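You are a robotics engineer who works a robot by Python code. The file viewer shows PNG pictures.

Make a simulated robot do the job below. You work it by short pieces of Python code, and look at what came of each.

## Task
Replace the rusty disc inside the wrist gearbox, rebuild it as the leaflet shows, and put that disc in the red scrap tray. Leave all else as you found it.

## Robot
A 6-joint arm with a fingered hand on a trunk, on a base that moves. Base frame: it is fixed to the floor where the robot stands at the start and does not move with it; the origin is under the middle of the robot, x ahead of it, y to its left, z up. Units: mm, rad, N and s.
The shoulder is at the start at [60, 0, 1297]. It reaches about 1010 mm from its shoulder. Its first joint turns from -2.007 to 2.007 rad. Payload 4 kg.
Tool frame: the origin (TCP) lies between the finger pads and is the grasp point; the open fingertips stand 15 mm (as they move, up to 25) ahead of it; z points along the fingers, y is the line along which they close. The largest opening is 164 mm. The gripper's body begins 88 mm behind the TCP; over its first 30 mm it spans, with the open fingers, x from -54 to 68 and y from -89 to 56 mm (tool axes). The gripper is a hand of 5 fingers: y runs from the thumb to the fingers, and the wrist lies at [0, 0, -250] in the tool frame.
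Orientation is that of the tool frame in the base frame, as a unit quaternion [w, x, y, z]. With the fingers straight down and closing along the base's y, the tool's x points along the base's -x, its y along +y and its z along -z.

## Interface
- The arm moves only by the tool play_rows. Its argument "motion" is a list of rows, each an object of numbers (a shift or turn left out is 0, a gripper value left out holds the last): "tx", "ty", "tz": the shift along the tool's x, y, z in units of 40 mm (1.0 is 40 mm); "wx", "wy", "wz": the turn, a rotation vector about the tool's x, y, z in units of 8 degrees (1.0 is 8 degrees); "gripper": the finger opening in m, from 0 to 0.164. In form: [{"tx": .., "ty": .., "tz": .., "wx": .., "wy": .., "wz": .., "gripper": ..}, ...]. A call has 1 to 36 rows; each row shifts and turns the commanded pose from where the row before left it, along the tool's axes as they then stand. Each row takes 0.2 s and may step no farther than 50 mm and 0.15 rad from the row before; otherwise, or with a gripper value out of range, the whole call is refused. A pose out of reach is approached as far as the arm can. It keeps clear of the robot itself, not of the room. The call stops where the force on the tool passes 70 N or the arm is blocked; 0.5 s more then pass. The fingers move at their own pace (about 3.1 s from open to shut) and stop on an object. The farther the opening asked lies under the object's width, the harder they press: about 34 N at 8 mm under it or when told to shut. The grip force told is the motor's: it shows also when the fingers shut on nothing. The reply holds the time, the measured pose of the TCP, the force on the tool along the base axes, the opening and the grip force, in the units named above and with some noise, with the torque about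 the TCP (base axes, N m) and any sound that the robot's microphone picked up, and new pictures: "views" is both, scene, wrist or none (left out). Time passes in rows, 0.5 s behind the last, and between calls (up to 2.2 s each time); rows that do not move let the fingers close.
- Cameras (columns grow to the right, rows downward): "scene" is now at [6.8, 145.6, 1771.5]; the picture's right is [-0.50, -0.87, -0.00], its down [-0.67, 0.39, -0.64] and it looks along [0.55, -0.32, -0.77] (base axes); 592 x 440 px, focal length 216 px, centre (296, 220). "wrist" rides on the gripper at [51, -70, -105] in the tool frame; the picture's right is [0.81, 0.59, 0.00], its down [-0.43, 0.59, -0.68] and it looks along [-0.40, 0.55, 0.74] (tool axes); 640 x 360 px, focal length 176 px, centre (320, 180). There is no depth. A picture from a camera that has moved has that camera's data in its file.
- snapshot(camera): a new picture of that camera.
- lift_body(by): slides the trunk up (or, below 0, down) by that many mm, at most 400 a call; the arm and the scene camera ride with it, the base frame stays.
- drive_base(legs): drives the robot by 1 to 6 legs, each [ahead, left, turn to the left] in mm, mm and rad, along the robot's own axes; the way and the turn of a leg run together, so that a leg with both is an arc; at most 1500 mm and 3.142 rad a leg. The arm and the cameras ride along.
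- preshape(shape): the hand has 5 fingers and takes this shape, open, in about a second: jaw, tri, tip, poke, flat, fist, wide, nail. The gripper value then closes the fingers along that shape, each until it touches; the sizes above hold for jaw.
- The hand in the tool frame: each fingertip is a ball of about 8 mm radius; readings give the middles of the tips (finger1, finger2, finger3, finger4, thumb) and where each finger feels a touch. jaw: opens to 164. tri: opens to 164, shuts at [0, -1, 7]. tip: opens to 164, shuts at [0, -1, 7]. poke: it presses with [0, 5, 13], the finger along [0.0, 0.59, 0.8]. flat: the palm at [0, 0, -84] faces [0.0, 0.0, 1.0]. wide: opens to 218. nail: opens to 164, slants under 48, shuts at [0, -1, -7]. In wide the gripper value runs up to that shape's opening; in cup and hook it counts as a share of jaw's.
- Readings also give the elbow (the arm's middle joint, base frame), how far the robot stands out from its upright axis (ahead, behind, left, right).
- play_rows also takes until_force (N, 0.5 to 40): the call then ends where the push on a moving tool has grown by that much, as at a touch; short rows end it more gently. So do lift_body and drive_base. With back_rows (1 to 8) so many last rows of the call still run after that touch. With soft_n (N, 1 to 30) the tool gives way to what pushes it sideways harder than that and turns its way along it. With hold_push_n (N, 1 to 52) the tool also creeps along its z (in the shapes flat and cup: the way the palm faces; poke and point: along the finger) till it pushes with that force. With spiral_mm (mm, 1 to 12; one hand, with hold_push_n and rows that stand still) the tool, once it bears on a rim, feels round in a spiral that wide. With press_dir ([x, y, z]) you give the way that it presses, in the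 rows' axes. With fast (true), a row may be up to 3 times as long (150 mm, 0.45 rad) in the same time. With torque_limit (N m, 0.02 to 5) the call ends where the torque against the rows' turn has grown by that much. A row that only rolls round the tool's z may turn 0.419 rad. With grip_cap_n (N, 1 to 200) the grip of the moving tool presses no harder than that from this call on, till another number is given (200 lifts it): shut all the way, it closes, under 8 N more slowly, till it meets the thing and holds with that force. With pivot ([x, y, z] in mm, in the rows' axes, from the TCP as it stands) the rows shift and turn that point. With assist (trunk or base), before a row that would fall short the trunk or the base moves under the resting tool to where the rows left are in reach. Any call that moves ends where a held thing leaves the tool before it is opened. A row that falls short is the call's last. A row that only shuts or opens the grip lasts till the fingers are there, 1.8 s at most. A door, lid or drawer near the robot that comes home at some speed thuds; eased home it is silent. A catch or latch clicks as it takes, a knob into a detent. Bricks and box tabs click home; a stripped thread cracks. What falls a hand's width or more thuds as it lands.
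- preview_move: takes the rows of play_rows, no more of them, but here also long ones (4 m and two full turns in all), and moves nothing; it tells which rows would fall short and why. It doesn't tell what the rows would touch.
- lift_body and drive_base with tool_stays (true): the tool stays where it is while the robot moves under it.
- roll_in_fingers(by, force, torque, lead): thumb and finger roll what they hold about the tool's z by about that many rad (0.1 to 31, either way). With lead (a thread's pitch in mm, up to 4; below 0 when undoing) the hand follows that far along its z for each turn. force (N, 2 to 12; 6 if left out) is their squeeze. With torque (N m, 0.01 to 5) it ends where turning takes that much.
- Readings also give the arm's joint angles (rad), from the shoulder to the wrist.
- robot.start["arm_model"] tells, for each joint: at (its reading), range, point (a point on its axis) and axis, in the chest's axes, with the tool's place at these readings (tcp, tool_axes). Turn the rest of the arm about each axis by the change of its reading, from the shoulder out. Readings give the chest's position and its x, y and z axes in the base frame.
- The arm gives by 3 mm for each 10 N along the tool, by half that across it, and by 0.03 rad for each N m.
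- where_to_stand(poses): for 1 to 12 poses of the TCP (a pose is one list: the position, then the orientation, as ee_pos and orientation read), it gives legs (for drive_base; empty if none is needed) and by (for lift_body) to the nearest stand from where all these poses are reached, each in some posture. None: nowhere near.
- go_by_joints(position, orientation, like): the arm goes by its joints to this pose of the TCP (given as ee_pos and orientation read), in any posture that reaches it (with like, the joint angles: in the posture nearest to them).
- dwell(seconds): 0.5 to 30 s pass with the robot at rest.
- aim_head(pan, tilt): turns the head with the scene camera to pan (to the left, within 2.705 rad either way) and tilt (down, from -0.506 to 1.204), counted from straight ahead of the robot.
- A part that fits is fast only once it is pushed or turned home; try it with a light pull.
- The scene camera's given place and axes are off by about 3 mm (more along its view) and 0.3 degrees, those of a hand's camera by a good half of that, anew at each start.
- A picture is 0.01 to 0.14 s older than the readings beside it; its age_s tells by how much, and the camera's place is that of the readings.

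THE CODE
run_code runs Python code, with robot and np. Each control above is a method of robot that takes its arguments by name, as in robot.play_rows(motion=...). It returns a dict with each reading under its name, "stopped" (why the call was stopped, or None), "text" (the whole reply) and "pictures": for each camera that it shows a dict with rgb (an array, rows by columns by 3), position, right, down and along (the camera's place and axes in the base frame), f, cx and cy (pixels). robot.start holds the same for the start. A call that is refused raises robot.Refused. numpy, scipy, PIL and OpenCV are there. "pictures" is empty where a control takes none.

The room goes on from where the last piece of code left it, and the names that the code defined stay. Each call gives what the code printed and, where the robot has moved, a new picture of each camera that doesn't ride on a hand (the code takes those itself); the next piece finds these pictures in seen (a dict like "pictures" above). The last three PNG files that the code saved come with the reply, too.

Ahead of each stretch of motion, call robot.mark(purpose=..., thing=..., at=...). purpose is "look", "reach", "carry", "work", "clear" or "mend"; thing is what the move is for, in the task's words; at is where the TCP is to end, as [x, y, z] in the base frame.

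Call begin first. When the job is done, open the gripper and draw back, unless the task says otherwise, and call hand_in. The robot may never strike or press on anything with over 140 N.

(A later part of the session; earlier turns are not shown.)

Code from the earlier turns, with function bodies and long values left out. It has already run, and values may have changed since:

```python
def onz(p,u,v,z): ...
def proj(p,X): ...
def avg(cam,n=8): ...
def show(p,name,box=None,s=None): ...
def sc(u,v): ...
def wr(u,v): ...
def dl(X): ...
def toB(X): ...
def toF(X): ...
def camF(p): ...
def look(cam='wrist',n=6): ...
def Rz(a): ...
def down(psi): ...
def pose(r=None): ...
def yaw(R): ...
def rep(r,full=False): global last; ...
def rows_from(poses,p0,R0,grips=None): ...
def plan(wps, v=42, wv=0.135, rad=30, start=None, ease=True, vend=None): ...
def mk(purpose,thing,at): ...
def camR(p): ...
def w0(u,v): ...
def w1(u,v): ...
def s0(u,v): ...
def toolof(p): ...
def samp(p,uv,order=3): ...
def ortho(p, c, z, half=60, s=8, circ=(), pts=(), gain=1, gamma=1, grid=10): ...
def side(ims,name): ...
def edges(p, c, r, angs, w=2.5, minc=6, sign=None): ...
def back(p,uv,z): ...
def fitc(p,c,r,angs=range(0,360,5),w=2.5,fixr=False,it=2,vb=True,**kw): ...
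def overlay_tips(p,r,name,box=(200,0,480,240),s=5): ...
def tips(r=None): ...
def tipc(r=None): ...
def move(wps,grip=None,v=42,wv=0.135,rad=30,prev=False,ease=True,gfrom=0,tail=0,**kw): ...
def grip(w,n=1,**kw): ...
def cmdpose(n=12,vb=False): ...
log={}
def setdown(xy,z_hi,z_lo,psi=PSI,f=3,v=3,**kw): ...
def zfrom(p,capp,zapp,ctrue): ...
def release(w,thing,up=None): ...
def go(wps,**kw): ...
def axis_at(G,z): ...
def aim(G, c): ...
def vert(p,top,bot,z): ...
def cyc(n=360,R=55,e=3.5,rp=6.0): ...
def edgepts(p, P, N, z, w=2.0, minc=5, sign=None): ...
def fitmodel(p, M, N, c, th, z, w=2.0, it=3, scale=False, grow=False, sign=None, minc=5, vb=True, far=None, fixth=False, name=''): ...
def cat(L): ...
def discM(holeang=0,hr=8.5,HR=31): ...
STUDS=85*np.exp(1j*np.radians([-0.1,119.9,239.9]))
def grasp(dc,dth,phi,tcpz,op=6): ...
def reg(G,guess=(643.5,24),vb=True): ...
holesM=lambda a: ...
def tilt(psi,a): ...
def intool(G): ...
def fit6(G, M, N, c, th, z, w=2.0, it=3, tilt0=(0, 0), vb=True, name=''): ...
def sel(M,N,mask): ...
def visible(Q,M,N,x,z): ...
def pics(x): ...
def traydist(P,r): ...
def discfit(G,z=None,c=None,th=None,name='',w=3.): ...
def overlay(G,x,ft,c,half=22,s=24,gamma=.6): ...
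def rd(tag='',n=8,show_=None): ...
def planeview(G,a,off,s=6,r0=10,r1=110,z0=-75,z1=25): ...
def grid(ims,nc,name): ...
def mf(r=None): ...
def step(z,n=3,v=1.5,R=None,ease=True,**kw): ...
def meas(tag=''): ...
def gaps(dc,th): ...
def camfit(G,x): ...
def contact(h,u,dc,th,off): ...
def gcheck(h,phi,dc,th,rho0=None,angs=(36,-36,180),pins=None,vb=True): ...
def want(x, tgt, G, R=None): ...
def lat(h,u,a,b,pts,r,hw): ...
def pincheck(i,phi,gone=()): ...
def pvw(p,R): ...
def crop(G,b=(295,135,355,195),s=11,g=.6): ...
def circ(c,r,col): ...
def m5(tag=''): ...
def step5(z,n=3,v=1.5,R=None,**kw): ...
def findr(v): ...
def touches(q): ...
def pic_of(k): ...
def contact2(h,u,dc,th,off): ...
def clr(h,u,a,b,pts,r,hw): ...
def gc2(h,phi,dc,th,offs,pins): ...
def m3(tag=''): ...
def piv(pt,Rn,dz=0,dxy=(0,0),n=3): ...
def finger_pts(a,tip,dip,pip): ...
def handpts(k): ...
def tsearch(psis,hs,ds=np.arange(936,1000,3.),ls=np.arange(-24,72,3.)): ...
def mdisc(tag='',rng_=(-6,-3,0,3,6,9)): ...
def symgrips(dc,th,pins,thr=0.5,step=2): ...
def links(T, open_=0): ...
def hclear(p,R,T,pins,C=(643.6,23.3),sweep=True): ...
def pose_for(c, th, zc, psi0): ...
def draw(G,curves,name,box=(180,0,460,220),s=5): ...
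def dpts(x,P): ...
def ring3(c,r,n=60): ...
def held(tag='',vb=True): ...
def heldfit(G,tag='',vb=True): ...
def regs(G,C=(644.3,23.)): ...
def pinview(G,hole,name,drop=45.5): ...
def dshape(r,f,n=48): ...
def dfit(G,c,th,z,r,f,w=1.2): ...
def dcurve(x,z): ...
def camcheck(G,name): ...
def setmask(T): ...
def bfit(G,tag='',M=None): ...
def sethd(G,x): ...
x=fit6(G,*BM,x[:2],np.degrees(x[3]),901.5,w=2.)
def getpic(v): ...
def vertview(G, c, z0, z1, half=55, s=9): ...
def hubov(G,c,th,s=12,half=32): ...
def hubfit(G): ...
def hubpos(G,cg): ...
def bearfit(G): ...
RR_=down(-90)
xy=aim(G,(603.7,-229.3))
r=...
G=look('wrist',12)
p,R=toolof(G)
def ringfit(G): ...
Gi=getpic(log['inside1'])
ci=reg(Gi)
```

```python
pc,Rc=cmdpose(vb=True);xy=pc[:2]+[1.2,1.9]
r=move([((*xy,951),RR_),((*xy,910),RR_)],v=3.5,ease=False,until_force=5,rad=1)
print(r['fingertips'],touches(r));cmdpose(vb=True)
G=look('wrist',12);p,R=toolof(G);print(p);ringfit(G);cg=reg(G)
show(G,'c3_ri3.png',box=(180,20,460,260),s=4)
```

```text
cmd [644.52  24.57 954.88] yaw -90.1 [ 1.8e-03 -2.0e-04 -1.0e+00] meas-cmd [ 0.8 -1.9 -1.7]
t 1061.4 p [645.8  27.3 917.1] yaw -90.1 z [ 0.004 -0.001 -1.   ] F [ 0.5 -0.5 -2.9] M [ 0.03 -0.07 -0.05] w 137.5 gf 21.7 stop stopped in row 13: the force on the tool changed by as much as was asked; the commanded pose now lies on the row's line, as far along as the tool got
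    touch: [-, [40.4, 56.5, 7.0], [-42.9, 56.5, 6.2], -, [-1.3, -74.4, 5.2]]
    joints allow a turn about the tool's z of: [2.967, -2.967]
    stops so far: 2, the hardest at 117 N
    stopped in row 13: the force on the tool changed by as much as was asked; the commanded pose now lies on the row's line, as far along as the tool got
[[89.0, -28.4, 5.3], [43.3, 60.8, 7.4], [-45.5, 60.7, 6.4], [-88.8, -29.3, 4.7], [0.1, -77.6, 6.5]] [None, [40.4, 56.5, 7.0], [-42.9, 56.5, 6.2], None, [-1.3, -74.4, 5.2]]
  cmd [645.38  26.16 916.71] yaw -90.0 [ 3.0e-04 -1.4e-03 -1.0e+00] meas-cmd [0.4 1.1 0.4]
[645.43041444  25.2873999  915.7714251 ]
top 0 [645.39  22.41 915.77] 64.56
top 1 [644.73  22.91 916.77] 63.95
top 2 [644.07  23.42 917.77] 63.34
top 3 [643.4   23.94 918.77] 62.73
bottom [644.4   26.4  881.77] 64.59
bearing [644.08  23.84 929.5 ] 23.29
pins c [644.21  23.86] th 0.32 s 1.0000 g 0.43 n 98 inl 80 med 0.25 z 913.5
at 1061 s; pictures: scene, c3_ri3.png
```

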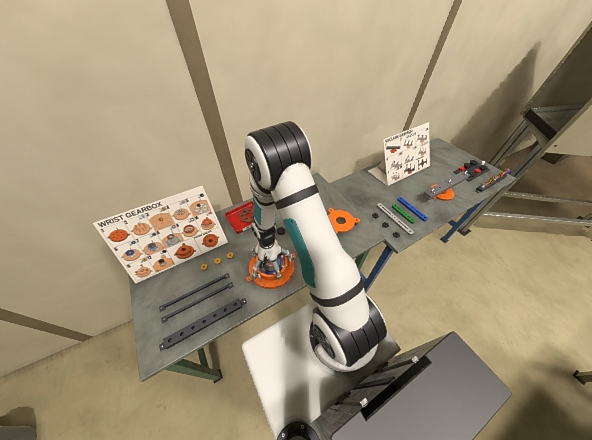

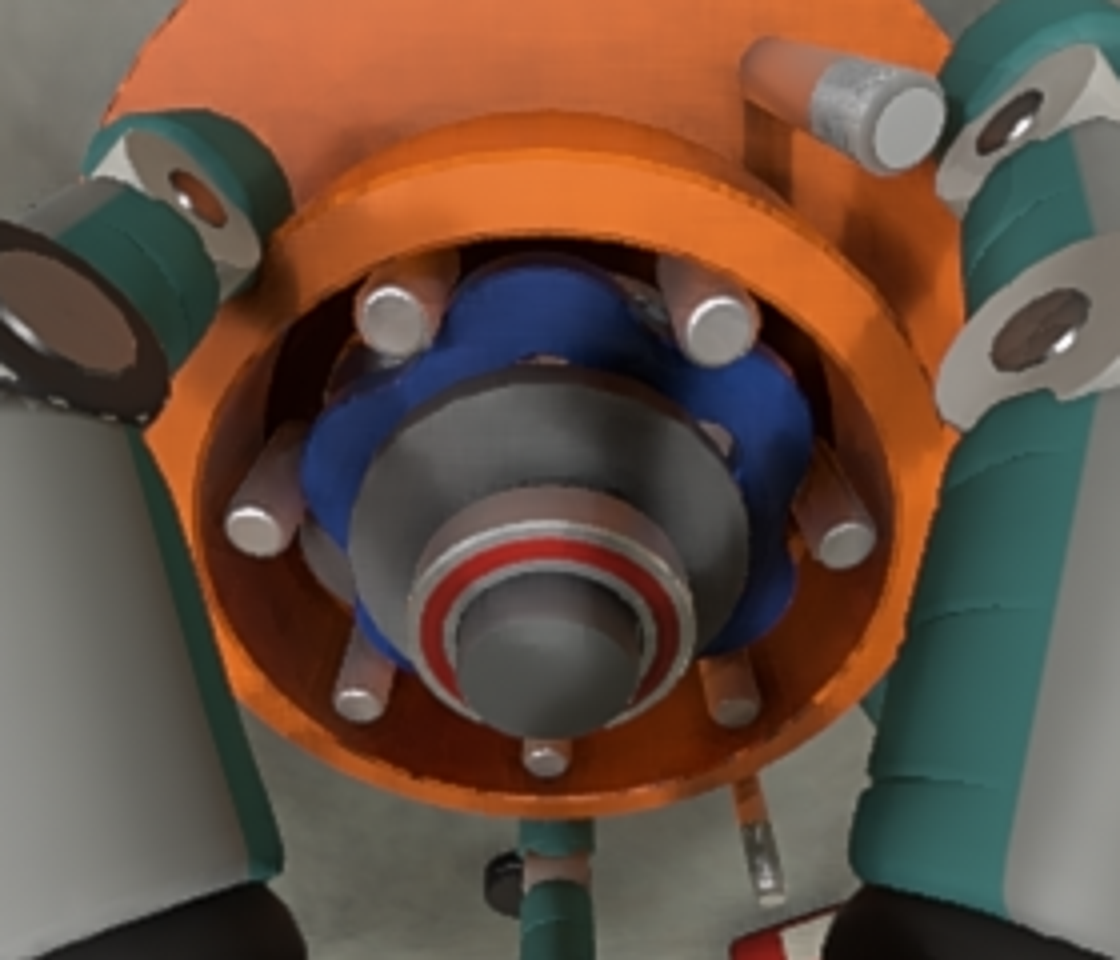

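```python
pc,Rc=cmdpose()
mk('clear','housing ring',pc+[0,0,50])
r=grip(154,1,grip_cap_n=200)
r=go([(pc+[0,0,25],Rc),(pc+[0,-2,52],Rc)],v=26,rad=8,ease=False)
G=look('wrist',12);log['ring_in']=G
mk('reach','cover',(700,-408.5,887))
r=go([((692,-350,968),RR_),((700,-408.5,955),RR_),((700,-408.5,922),RR_)],v=38,rad=25,tail=1)
print(r['fingertips'])
G=look('wrist',12);log['cover_hover2']=G;p,R=toolof(G);print(p)
ortho(G,(700,-408),886,half=115,s=4,pts=[p[:2]]).save('c3_co1.png')
show(getpic(log['cover_grip']),'c3_co0.png',box=(180,20,460,260),s=4)
```

```text
t 1062.9 p [646.3  27.3 917.3] yaw -90.1 z [ 0.001 -0.003 -1.   ] F [0.  0.4 0.2] M [ 0.03 -0.02  0.01] w 154.2 gf 0.1 stop None
    mean force: [0.17, 0.07, -0.5]
    joints allow a turn about the tool's z of: [2.967, -2.967]
    stops so far: 2, the hardest at 117 N
  tips centre [646.82  26.45] dia 154.3 z [910.5 912.  910.7]
t 1064.0 p [645.8  24.5 969.3] yaw -90.1 z [ 0.001 -0.003 -1.   ] F [0.2 0.1 0. ] M [ 0.   -0.01 -0.05] w 153.9 gf 0.1 stop None
    joints allow a turn about the tool's z of: [2.967, -2.967]
    stops so far: 2, the hardest at 117 N
t 1068.0 p [ 700.1 -409.   923.5] yaw -90.1 z [ 0.002 -0.001 -1.   ] F [-0.3 -0.1 -0.6] M [-0.02  0.01  0.02] w 153.9 gf 0.1 stop None
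    joints allow a turn about the tool's z of: [3.665, -2.269]
    stops so far: 2, the hardest at 117 N
[[112.8, -37.3, -11.6], [50.3, 68.6, 6.7], [-51.0, 69.3, 5.5], [-110.9, -35.8, -10.1], [0.3, -84.6, 6.6]]
[ 699.3708736  -410.22107896  923.10516373]
at 1068 s; pictures: scene, c3_co1.png, c3_co0.png
```

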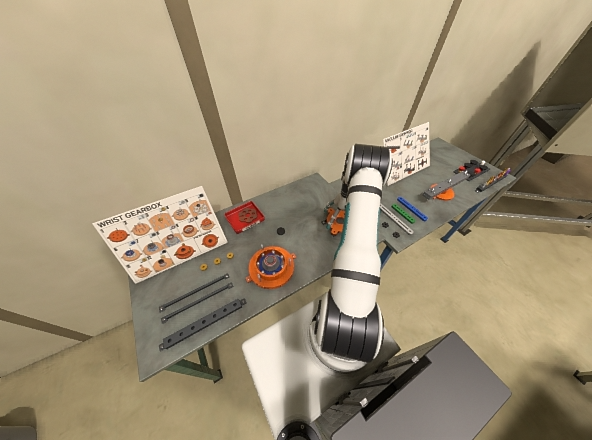

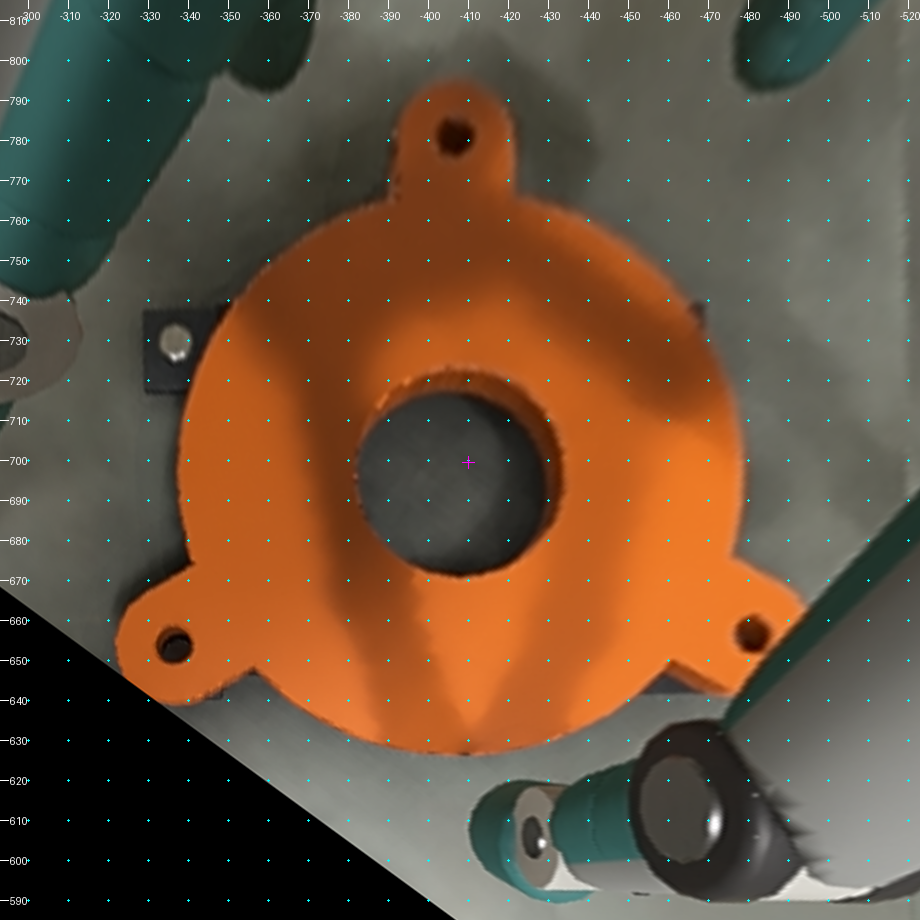

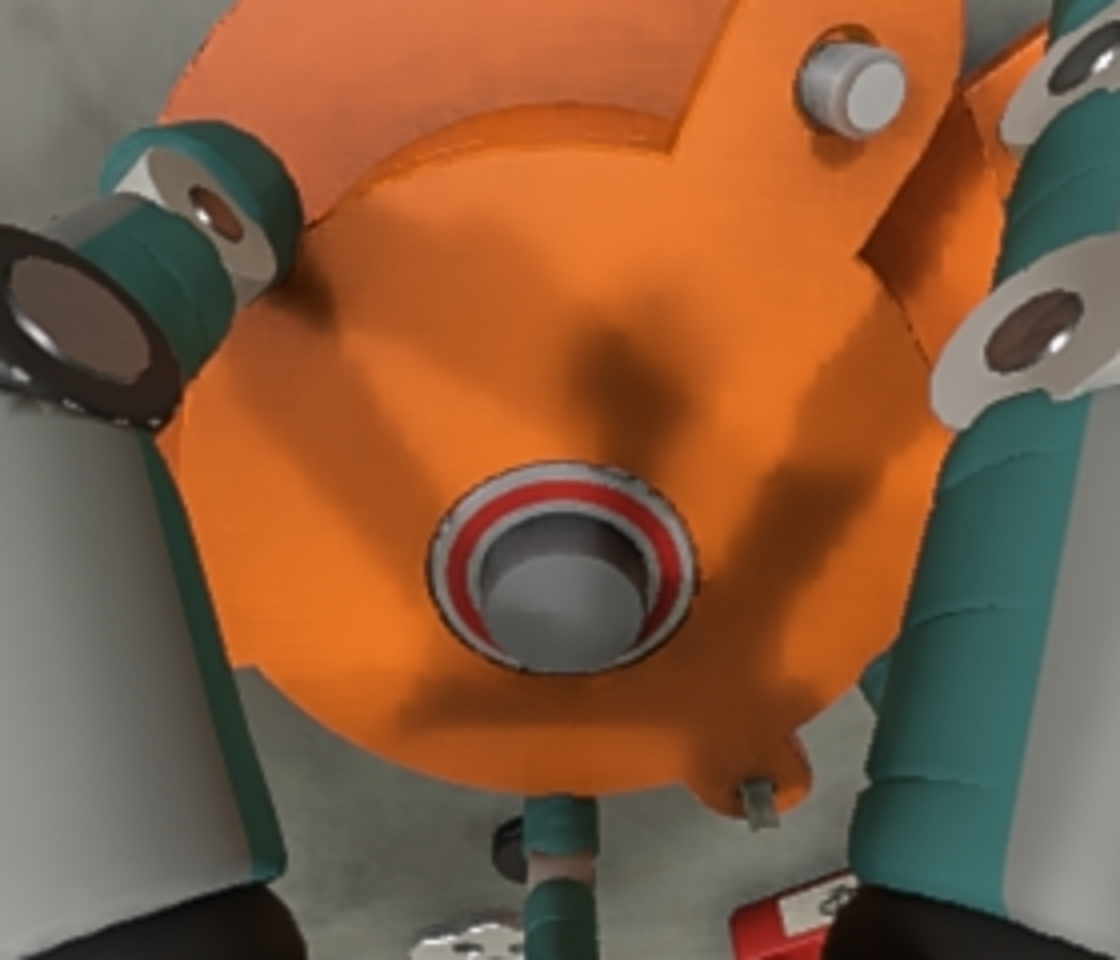

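```python
def holes3(G,c,th,z,rh=4.8,R_=85,use=(0,1,2),w=2.):
    P=[]
    for k in use:
        a=np.radians(th+120*k);q,rr,_=fitc(G,(c[0]+R_*np.cos(a),c[1]+R_*np.sin(a),z),rh,angs=range(0,360,12),w=w,vb=False);P.append(q[0]+1j*q[1])
    P=np.array(P);E=np.exp(1j*np.radians(120*np.array(use)));A=np.stack([np.ones(len(P)),E],1);s=np.linalg.lstsq(A,P,rcond=None)[0]
    print('  centre',np.round(s[0],2),'R %.2f th %.2f'%(abs(s[1]),np.degrees(np.angle(s[1]))),'hole r %.2f'%rr,'res',abs(A@s-P).round(2));return s
for z in (883,884,885):
    c0=onz(G,*proj(G,[697.1,-408.2,886]),z);s=holes3(G,c0,1,z,R_=83.7*(1+(886-z)/142));cb,rb,_=fitc(G,c0,26.2,w=2);co,ro2,_=fitc(G,c0,71.5,angs=list(range(20,100,3))+list(range(140,220,3))+list(range(262,340,3)),w=2.5)
Gr_=log['ring_in'];cr=reg(Gr_);s2=holes3(Gr_,cr,0,942,rh=3.6,w=1.5)
s3=holes3(log['bear_in'],reg(log['bear_in']),0,942,rh=3.6,w=1.5)
```

```text
centre (698.27-409.16j) R 85.45 th 0.98 hole r 4.53 res [0.26 0.26 0.26]
circle [ 697.99 -409.1   883.  ] r 26.41 n 72 med res 0.16 inl 62
circle [ 698.22 -409.12  883.  ] r 72.21 n 80 med res 0.13 inl 72
  centre (697.8-408.81j) R 84.86 th 0.98 hole r 4.50 res [0.26 0.26 0.26]
circle [ 697.51 -408.75  884.  ] r 26.23 n 72 med res 0.15 inl 62
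circle [ 697.75 -408.78  884.  ] r 71.72 n 80 med res 0.13 inl 72
  centre (697.32-408.47j) R 84.28 th 0.98 hole r 4.47 res [0.26 0.26 0.26]
circle [ 697.04 -408.41  885.  ] r 26.05 n 72 med res 0.15 inl 62
circle [ 697.27 -408.44  885.  ] r 71.22 n 80 med res 0.13 inl 73
pins c [643.82  23.58] th 0.17 s 1.0000 g 0.16 n 98 inl 70 med 0.31 z 913.5 
  centre (643.56+23.25j) R 85.44 th 0.08 hole r 3.69 res [1.11 1.11 1.11]
pins c [643.2   23.99] th 0.16 s 1.0000 g -0.10 n 99 inl 72 med 0.21 z 913.5 
  centre (644.12+23.71j) R 84.56 th 0.81 hole r 3.04 res [0.45 0.45 0.45]
at 1068 s; pictures: none, as the robot has not moved
```

```python
xy=aim(G,(697.9,-408.8))
r=move([((*xy,884.3),RR_)],v=12)
r=grip(115,3,grip_cap_n=25);print(r['fingertips'],touches(r))
def covfit(G,dz=(0,1,2,3,4)):
    p,R=toolof(G)
    for d_ in dz:
        z=p[2]-d_;cb,rb,_=fitc(G,(p[0],p[1],z),26.25,w=3,vb=False);co,ro2,_=fitc(G,cb,71.8,angs=list(range(15,50,3))+list(range(140,170,3))+list(range(290,345,3)),w=2.5,vb=False)
        print(' dz',d_,'bore',cb.round(2),'%.2f'%rb,'rim',co.round(2),'%.2f'%ro2)
    return p
if not r['stopped'] and 128<r['grip_width']<146:
    mk('carry','cover',(644.3,24.4,931))
    r=move([((*xy,898),RR_)],v=5,tail=2);print(r['fingertips'],touches(r))
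G=look('wrist',12);p=covfit(G);print(p)
show(G,'c3_co2.png',box=(180,0,460,240),s=4)
```

```text
off [-1.47  1.42] aim [ 698.61 -407.4 ] camz-cmdz 0.2
t 1069.6 p [ 698.6 -406.8  884. ] yaw -90.1 z [ 0.002 -0.001 -1.   ] F [-0.5  0.4  0. ] M [0.01 0.   0.03] w 153.9 gf 0.0 stop None
    joints allow a turn about the tool's z of: [3.665, -2.269]
    stops so far: 2, the hardest at 117 N
t 1071.3 p [ 700.  -408.2  884.2] yaw -90.1 z [-0.001 -0.002 -1.   ] F [1.9 0.2 2.1] M [0.01 0.07 0.  ] w 138.4 gf 25.1 stop None
    mean force: [0.98, -0.49, 0.59]
    touch: [-, [42.2, 57.6, 7.2], [-42.7, 58.2, 7.7], -, [-1.0, -72.2, 5.1]]
    joints allow a turn about the tool's z of: [3.665, -2.269]
    stops so far: 2, the hardest at 117 N
  tips centre [ 699.96 -407.74] dia 138.2 z [876.4 876.7 876.6]
[[97.5, -31.7, 1.0], [45.7, 62.4, 7.7], [-44.5, 62.6, 7.5], [-96.4, -30.1, 2.9], [0.2, -77.1, 7.7]] [None, [42.2, 57.6, 7.2], [-42.7, 58.2, 7.7], None, [-1.0, -72.2, 5.1]]
t 1072.8 p [ 698.8 -405.7  897.7] yaw -90.2 z [ 0.003  0.001 -1.   ] F [-0.8  0.4 -4.3] M [0.   0.   0.02] w 140.8 gf 25.1 stop None
    mean force: [0.11, -0.12, -4.09]
    touch: [-, [42.2, 57.1, 7.1], [-43.3, 57.8, 7.3], [-86.1, -32.7, 2.2], [-0.3, -73.3, 5.6]]
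    joints allow a turn about the tool's z of: [3.665, -2.269]
    stops so far: 2, the hardest at 117 N
[[89.6, -28.9, 4.7], [44.9, 60.3, 6.6], [-45.2, 61.5, 6.9], [-91.7, -29.3, 4.4], [0.2, -77.1, 7.7]] [None, [42.2, 57.1, 7.1], [-43.3, 57.8, 7.3], [-86.1, -32.7, 2.2], [-0.3, -73.3, 5.6]]
 dz 0 bore [ 697.41 -405.58  897.2 ] 26.72 rim [ 696.95 -404.96  897.2 ] 71.01
 dz 1 bore [ 698.06 -406.05  896.2 ] 26.98 rim [ 697.59 -405.43  896.2 ] 71.68
 dz 2 bore [ 698.1 -406.3  895.2] 26.73 rim [ 698.24 -405.91  895.2 ] 72.36
 dz 3 bore [ 698.75 -406.78  894.2 ] 26.98 rim [ 698.88 -406.39  894.2 ] 73.03
 dz 4 bore [ 700.01 -407.46  893.2 ] 27.74 rim [ 699.21 -406.65  893.2 ] 73.93
[ 698.80931335 -406.15817043  897.2007541 ]
at 1073 s; pictures: scene, c3_co2.png
```

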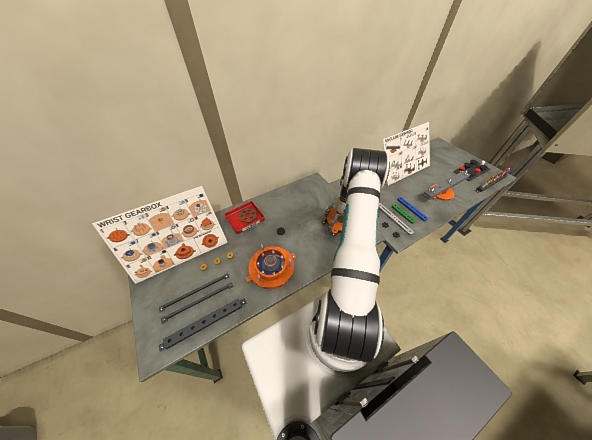

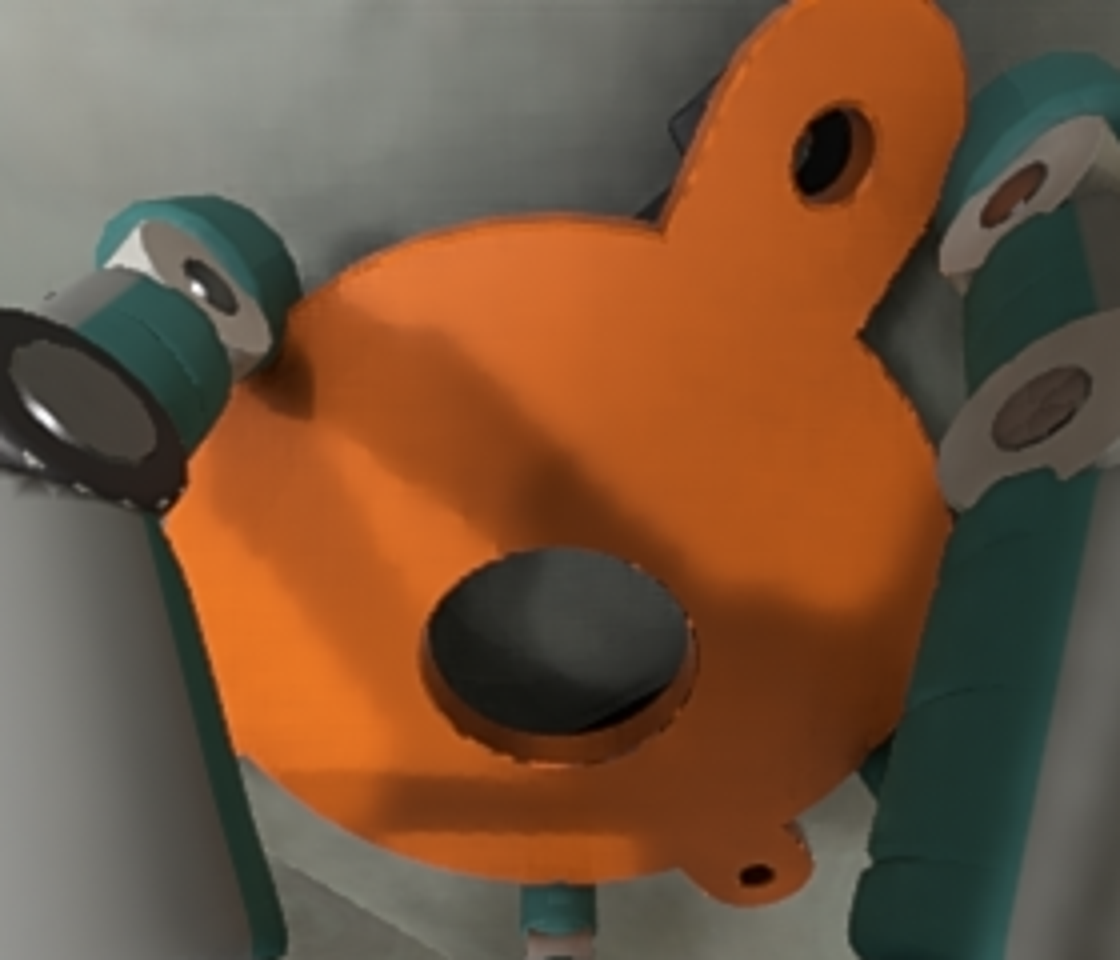

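```python
RV=down(-90.8);hx=np.array([645.2,24.3])
r=move([((*xy,955),RR_),((690,-340,970),RR_),((*(hx+[2,-30]),970),RV),((*hx,968),RV),((*hx,961),RV)],v=30,rad=22,tail=2)
print(r['fingertips'],touches(r))
def arc(c,r_,a): a=np.radians(np.array(list(a),float));return c+r_*np.exp(1j*a),np.exp(1j*a)
parts=[arc(0,71.8,range(15,50,2)),arc(0,71.8,range(135,168,2)),arc(0,71.8,range(290,345,2)),arc(0,26.25,range(0,360,6)),arc(85,4.6,range(0,360,15)),arc(85*np.exp(2j*np.pi/3),4.6,range(0,360,10))]
CM=(np.concatenate([a for a,b in parts]),np.concatenate([b for a,b in parts]))
def cfit(G,tag=''):
    p,R=toolof(G);x=fit6(G,*CM,p[:2]+[-.5,.3],yaw(R)+91,p[2]-1.2,w=2.2,vb=False);x=fit6(G,*CM,x[:2],np.degrees(x[3]),x[2],w=1.2,tilt0=x[4:],name=tag)
    c,r1,_=fitc(G,(643.6,23.8,929.5),23.15,angs=range(0,360,4),w=2,vb=False);print('  bearing',c.round(2),'%.2f'%r1,'tool',p.round(2))
    for k in (0,1):
        a=np.radians(120*k);q,rr,_=fitc(G,(643.8+85*np.cos(a),23.3+85*np.sin(a),942),3.6,angs=range(0,360,15),w=2,vb=False)
        h=dpts(x,np.array([85*np.exp(1j*a)]))[0];print('  stud',k,q.round(2),'%.2f'%rr,'hole',h.round(2))
    return x
print(cfit(log['cover_hover2']) if False else '')
G=look('wrist',12);log['cover_over']=G;x=cfit(G,'over')
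draw(G,[(dpts(x,CM[0]),'blue')]+[(ring3((643.8+q.real,23.3+q.imag,942),4,24),'lime') for q in STUDS]+[(ring3((643.8,23.3,929.5),23.15,60),'lime'),(ring3((643.8,23.3,882),101.3,200),'lime')],'c3_co3.png',box=(180,0,460,240),s=5)
```

```text
t 1077.8 p [646.5  23.6 959.4] yaw -90.8 z [-0.003  0.002 -1.   ] F [-0.7 -0.5 -3.8] M [0.03 0.01 0.01] w 140.5 gf 24.4 stop None
    mean force: [0.02, 0.25, -4.22]
    touch: [-, [41.6, 57.6, 6.6], [-43.4, 57.1, 7.5], [-85.6, -31.9, 2.4], [0.5, -73.4, 6.1]]
    joints allow a turn about the tool's z of: [2.967, -2.967]
    stops so far: 2, the hardest at 117 N
[[89.7, -29.1, 4.8], [44.3, 60.6, 7.3], [-46.2, 61.3, 6.8], [-91.7, -29.3, 4.4], [-0.5, -78.6, 6.6]] [None, [41.6, 57.6, 6.6], [-43.4, 57.1, 7.5], [-85.6, -31.9, 2.4], [0.5, -73.4, 6.1]]

over c [642.75  21.63 958.86] th -0.04 tilt [-0.01 -0.  ] n 183 inl 119
  bearing [644.83  23.66 929.5 ] 21.65 tool [644.35  21.69 960.13]
Traceback (most recent call last):
  File "code290", line 15, in <module>
    G=look('wrist',12);log['cover_over']=G;x=cfit(G,'over')
                                             ~~~~^^^^^^^^^^
  File "code290", line 11, in cfit
    a=np.radians(120*k);q,rr,_=fitc(G,(643.8+85*np.cos(a),23.3+85*np.sin(a),942),3.6,angs=range(0,360,15),w=2,vb=False)
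                               ~~~~^^^^^^^^^^^^^^^^^^^^^^^^^^^^^^^^^^^^^^^^^^^^^^^^^^^^^^^^^^^^^^^^^^^^^^^^^^^^^^^^^^^^
  File "code14", line 54, in fitc
    E=edges(p,c,r,list(angs),w if i==0 else min(w,1.8),**kw);X=back(p,E,c[2])
                                                               ~~~~^^^^^^^^^^
  File "code14", line 49, in back
    d=np.array(p['along'])+np.outer((uv[:,0]-p['cx'])/p['f'],p['right'])+np.outer((uv[:,1]-p['cy'])/p['f'],p['down'])
                                     ~~^^^^^
IndexError: too many indices for array: array is 1-dimensional, but 2 were indexed
at 1078 s; pictures: scene
```

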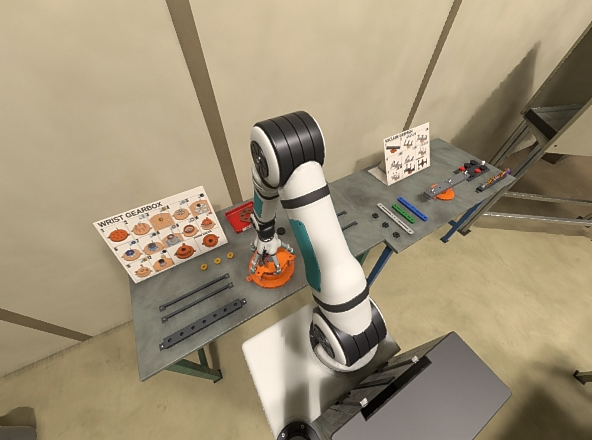

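```python
def cfit(G,tag=''):
    p,R=toolof(G);x=fit6(G,*CM,p[:2]+[-1.3,0],yaw(R)+90.8,p[2]-1.2,w=2.2,vb=False);x=fit6(G,*CM,x[:2],np.degrees(x[3]),x[2],w=1.2,tilt0=x[4:],name=tag)
    print('  tool',p.round(2));return x
x=cfit(G)
draw(G,[(dpts(x,CM[0]),'blue')]+[(ring3((643.8+q.real,23.3+q.imag,942),4,24),'lime') for q in STUDS]+[(ring3((643.8,23.3,929.5),23.15,60),'lime'),(ring3((643.8,23.3,882),101.3,200),'lime'),(ring3((643.8,23.3,938.5),15,40),'cyan')],'c3_co3.png',box=(180,0,460,240),s=5)
```

```text
c [642.75  21.63 958.86] th -0.04 tilt [-0.01 -0.  ] n 183 inl 119
  tool [644.35  21.69 960.13]
at 1078 s; pictures: c3_co3.png
```

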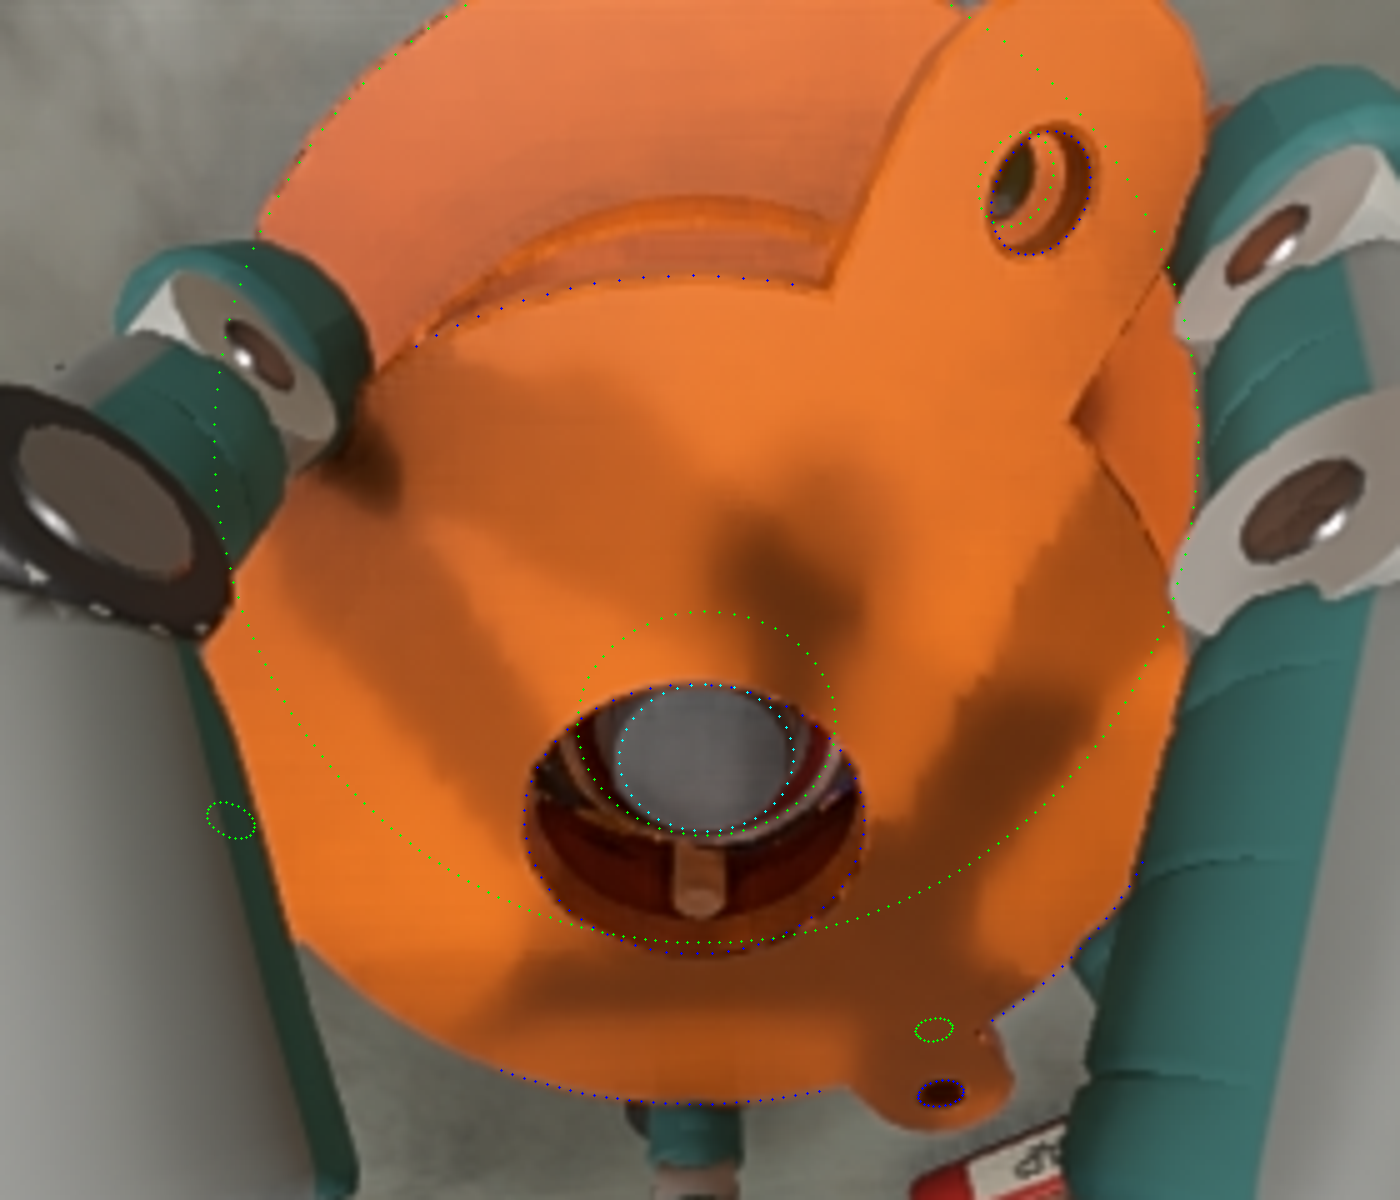

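```python
pc,Rc=cmdpose(vb=True);xy=pc[:2]+[0.5,1.2]
r=move([((*xy,958.5),RV),((*xy,925),RV)],v=2.5,ease=False,until_force=4,rad=1)
print(r['fingertips'],touches(r));cmdpose(vb=True)
G=look('wrist',12);x=cfit(G)
draw(G,[(dpts(x,CM[0]),'blue')]+[(ring3((643.8+q.real,23.3+q.imag,942),4,24),'lime') for q in STUDS]+[(ring3((643.8,23.3,929.5),23.15,60),'lime'),(ring3((643.8,23.3,882),101.3,200),'lime'),(ring3((643.8,23.3,938.5),15,40),'cyan')],'c3_co4.png',box=(180,0,460,240),s=5)
```

```text
cmd [645.57  24.69 960.43] yaw -90.8 [ 0.0022 -0.0024 -1.    ] meas-cmd [ 1.  -1.1 -1. ]
t 1079.4 p [646.4  24.1 953.3] yaw -90.5 z [-0.001 -0.002 -1.   ] F [-1.1 -1.4 -4.3] M [-0.05 -0.01  0.11] w 140.4 gf 24.8 stop stopped in row 5: the force on the tool changed by as much as was asked; the commanded pose now lies on the row's line, as far along as the tool got
    touch: [-, [41.7, 56.8, 7.2], [-42.8, 56.6, 7.1], [-86.2, -32.9, 2.1], [0.2, -73.9, 6.5]]
    joints allow a turn about the tool's z of: [2.967, -2.967]
    stops so far: 2, the hardest at 117 N
    stopped in row 5: the force on the tool changed by as much as was asked; the commanded pose now lies on the row's line, as far along as the tool got
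[[89.7, -29.1, 4.8], [45.7, 61.2, 7.0], [-46.2, 61.3, 6.8], [-91.7, -29.3, 4.4], [-0.5, -78.6, 6.6]] [None, [41.7, 56.8, 7.2], [-42.8, 56.6, 7.1], [-86.2, -32.9, 2.1], [0.2, -73.9, 6.5]]
  cmd [645.9   25.71 952.37] yaw -90.7 [-1.e-04 -9.e-04 -1.e+00] meas-cmd [ 0.5 -1.6  0.9]
 c [644.43  24.   950.09] th 0.21 tilt [-0.11 -0.03] n 183 inl 123
  tool [646.3   23.93 951.5 ]
at 1079 s; pictures: scene, c3_co4.png
```

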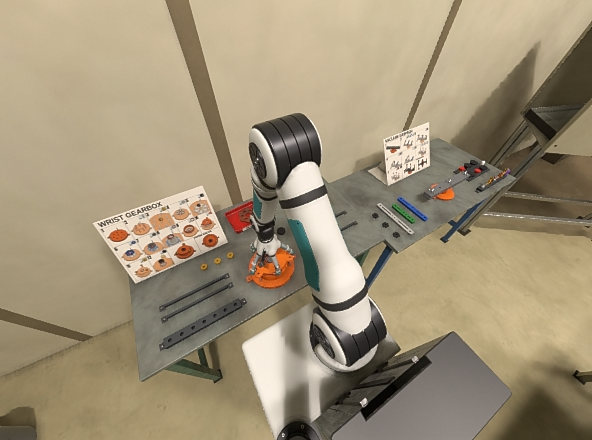

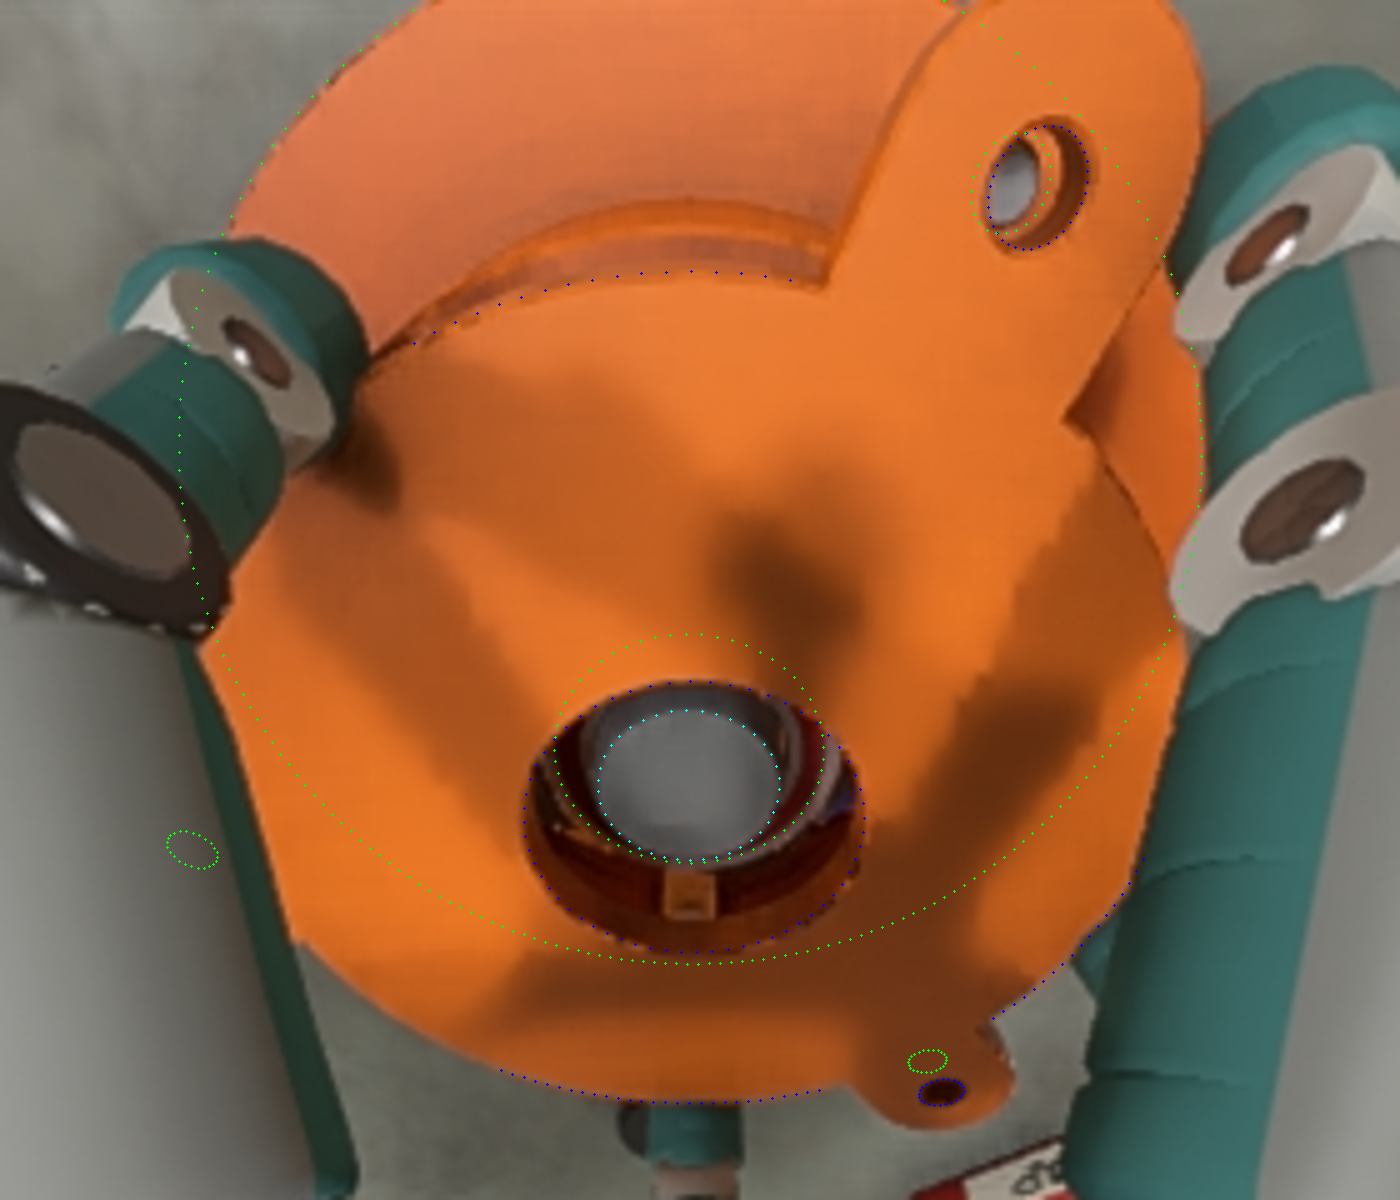

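```python
pc,Rc=cmdpose();xy=pc[:2]+[-0.6,-0.8];RV=down(-90.5)
r=move([((*xy,950),RV),((*xy,922),RV)],v=2.5,ease=False,until_force=8,rad=1)
print(r['fingertips'],touches(r));cmdpose(vb=True)
G=look('wrist',12);x=cfit(G)
Gi=getpic(log['cover_grip']);xo=fit6(Gi,*CM,(643.8,23.3),0.2,930,w=2.2,name='orig')
show(G,'c3_co5.png',box=(180,0,460,240),s=5)
```

```text
t 1082.3 p [646.8  24.6 931.8] yaw -90.5 z [ 0.002 -0.001 -1.   ] F [-0.2 -0.8 -3. ] M [ 0.03 -0.07  0.08] w 140.5 gf 25.1 stop stopped in row 12: the force on the tool changed by as much as was asked; the commanded pose now lies on the row's line, as far along as the tool got
    touch: [-, [42.1, 56.7, 6.5], [-44.1, 57.4, 6.8], [-86.2, -31.9, 2.2], [-0.6, -73.5, 6.3]]
    joints allow a turn about the tool's z of: [2.967, -2.967]
    stops so far: 2, the hardest at 117 N
    stopped in row 12: the force on the tool changed by as much as was asked; the commanded pose now lies on the row's line, as far along as the tool got
[[89.7, -29.1, 4.8], [45.7, 61.2, 7.0], [-44.9, 61.1, 7.0], [-91.7, -29.3, 4.4], [-0.5, -78.6, 6.6]] [None, [42.1, 56.7, 6.5], [-44.1, 57.4, 6.8], [-86.2, -31.9, 2.2], [-0.6, -73.5, 6.3]]
  cmd [645.41  24.63 931.2 ] yaw -90.5 [-8.e-04  2.e-04 -1.e+00] meas-cmd [ 1.4 -0.   0.6]
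 c [644.83  23.12 928.25] th 0.85 tilt [-0.48 -0.87] n 181 inl 99
  tool [645.81  23.26 931.18]
orig c [644.29  23.93 928.38] th 1.16 tilt [-0.61 -0.67] n 180 inl 109
at 1082 s; pictures: scene, c3_co5.png
```

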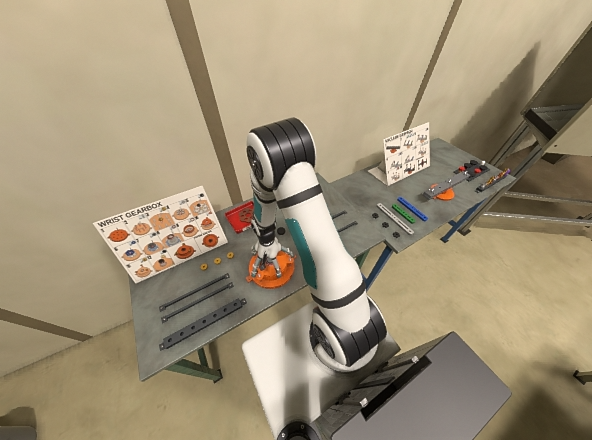

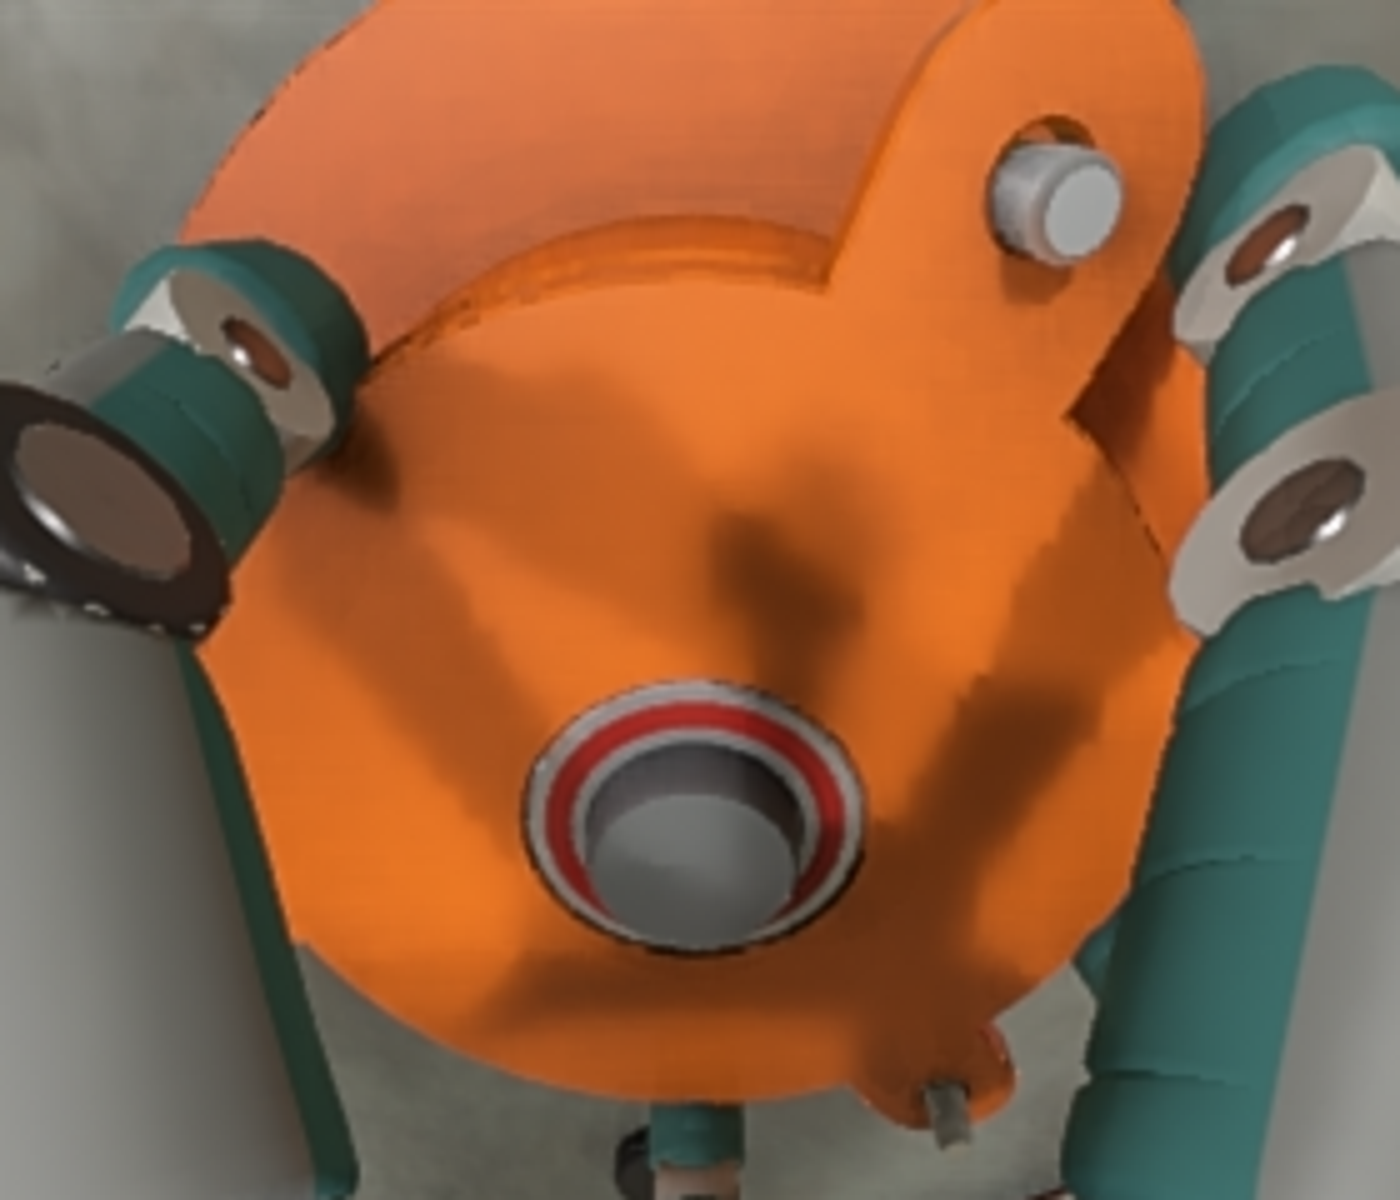

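```python
pc,Rc=cmdpose()
mk('clear','cover',pc+[0,0,40])
r=grip(156,1,grip_cap_n=200)
r=go([(pc+[0,0,20],Rc),(pc+[6,6,40],Rc)],v=22,rad=8,ease=False)
G=look('wrist',12);log['cover_in']=G
r=rep(robot.preshape(shape='tip'))
v=log['nutB_off'];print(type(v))
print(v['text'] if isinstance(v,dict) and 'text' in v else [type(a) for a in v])
import linecache
src=[]
for k in range(1,330):
    L=linecache.getlines('code%d'%k)
    if any('roll_in_fingers' in l for l in L) and k<295: src.append((k,''.join(L)))
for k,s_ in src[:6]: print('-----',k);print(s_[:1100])
```

```text
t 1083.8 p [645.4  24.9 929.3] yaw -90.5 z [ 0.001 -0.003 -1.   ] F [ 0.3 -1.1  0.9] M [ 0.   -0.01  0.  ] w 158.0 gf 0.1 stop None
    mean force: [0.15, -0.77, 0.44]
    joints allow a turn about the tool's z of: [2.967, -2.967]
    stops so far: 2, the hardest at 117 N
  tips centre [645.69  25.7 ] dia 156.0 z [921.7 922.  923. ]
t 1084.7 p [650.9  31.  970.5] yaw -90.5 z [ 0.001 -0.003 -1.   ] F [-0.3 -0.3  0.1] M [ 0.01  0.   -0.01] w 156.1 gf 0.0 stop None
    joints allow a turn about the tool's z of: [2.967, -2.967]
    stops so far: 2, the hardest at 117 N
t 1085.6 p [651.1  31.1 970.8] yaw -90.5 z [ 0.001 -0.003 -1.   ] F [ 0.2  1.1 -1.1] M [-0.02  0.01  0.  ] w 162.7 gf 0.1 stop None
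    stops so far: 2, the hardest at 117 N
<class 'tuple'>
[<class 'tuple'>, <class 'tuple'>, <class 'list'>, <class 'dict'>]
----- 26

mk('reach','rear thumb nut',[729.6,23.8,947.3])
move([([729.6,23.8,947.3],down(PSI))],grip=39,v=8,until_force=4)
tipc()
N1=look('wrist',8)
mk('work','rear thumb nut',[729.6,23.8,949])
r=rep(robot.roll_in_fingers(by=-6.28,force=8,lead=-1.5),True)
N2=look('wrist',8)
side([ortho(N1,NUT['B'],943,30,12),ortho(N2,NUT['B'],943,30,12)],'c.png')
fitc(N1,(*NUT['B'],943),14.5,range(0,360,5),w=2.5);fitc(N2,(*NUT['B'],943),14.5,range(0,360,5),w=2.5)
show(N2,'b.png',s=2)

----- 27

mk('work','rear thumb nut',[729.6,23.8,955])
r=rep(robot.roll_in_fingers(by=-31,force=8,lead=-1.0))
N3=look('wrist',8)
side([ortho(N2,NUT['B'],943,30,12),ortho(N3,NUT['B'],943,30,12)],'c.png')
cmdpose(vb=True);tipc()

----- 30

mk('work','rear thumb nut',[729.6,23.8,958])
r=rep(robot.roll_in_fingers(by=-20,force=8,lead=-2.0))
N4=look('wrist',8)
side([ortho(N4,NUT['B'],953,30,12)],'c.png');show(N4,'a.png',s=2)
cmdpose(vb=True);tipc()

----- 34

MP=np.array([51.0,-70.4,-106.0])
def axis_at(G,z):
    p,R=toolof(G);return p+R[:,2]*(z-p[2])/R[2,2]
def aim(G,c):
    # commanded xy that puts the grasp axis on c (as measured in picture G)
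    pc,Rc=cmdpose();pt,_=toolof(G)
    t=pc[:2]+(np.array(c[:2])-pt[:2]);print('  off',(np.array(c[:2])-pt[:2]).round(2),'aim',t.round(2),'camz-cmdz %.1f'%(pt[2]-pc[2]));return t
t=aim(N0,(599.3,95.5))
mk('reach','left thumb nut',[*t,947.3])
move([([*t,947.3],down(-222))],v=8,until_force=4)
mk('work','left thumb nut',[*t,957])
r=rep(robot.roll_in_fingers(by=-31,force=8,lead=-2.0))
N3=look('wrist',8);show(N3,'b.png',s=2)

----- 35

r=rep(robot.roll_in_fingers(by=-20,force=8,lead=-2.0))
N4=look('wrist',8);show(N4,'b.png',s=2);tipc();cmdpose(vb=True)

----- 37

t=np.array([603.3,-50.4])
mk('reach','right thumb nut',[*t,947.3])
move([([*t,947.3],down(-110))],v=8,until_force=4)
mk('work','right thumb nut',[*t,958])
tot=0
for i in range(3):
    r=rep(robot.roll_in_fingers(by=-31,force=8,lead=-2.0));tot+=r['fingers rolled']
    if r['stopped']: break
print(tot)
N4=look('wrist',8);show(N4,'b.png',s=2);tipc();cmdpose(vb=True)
at 1086 s; pictures: scene
```

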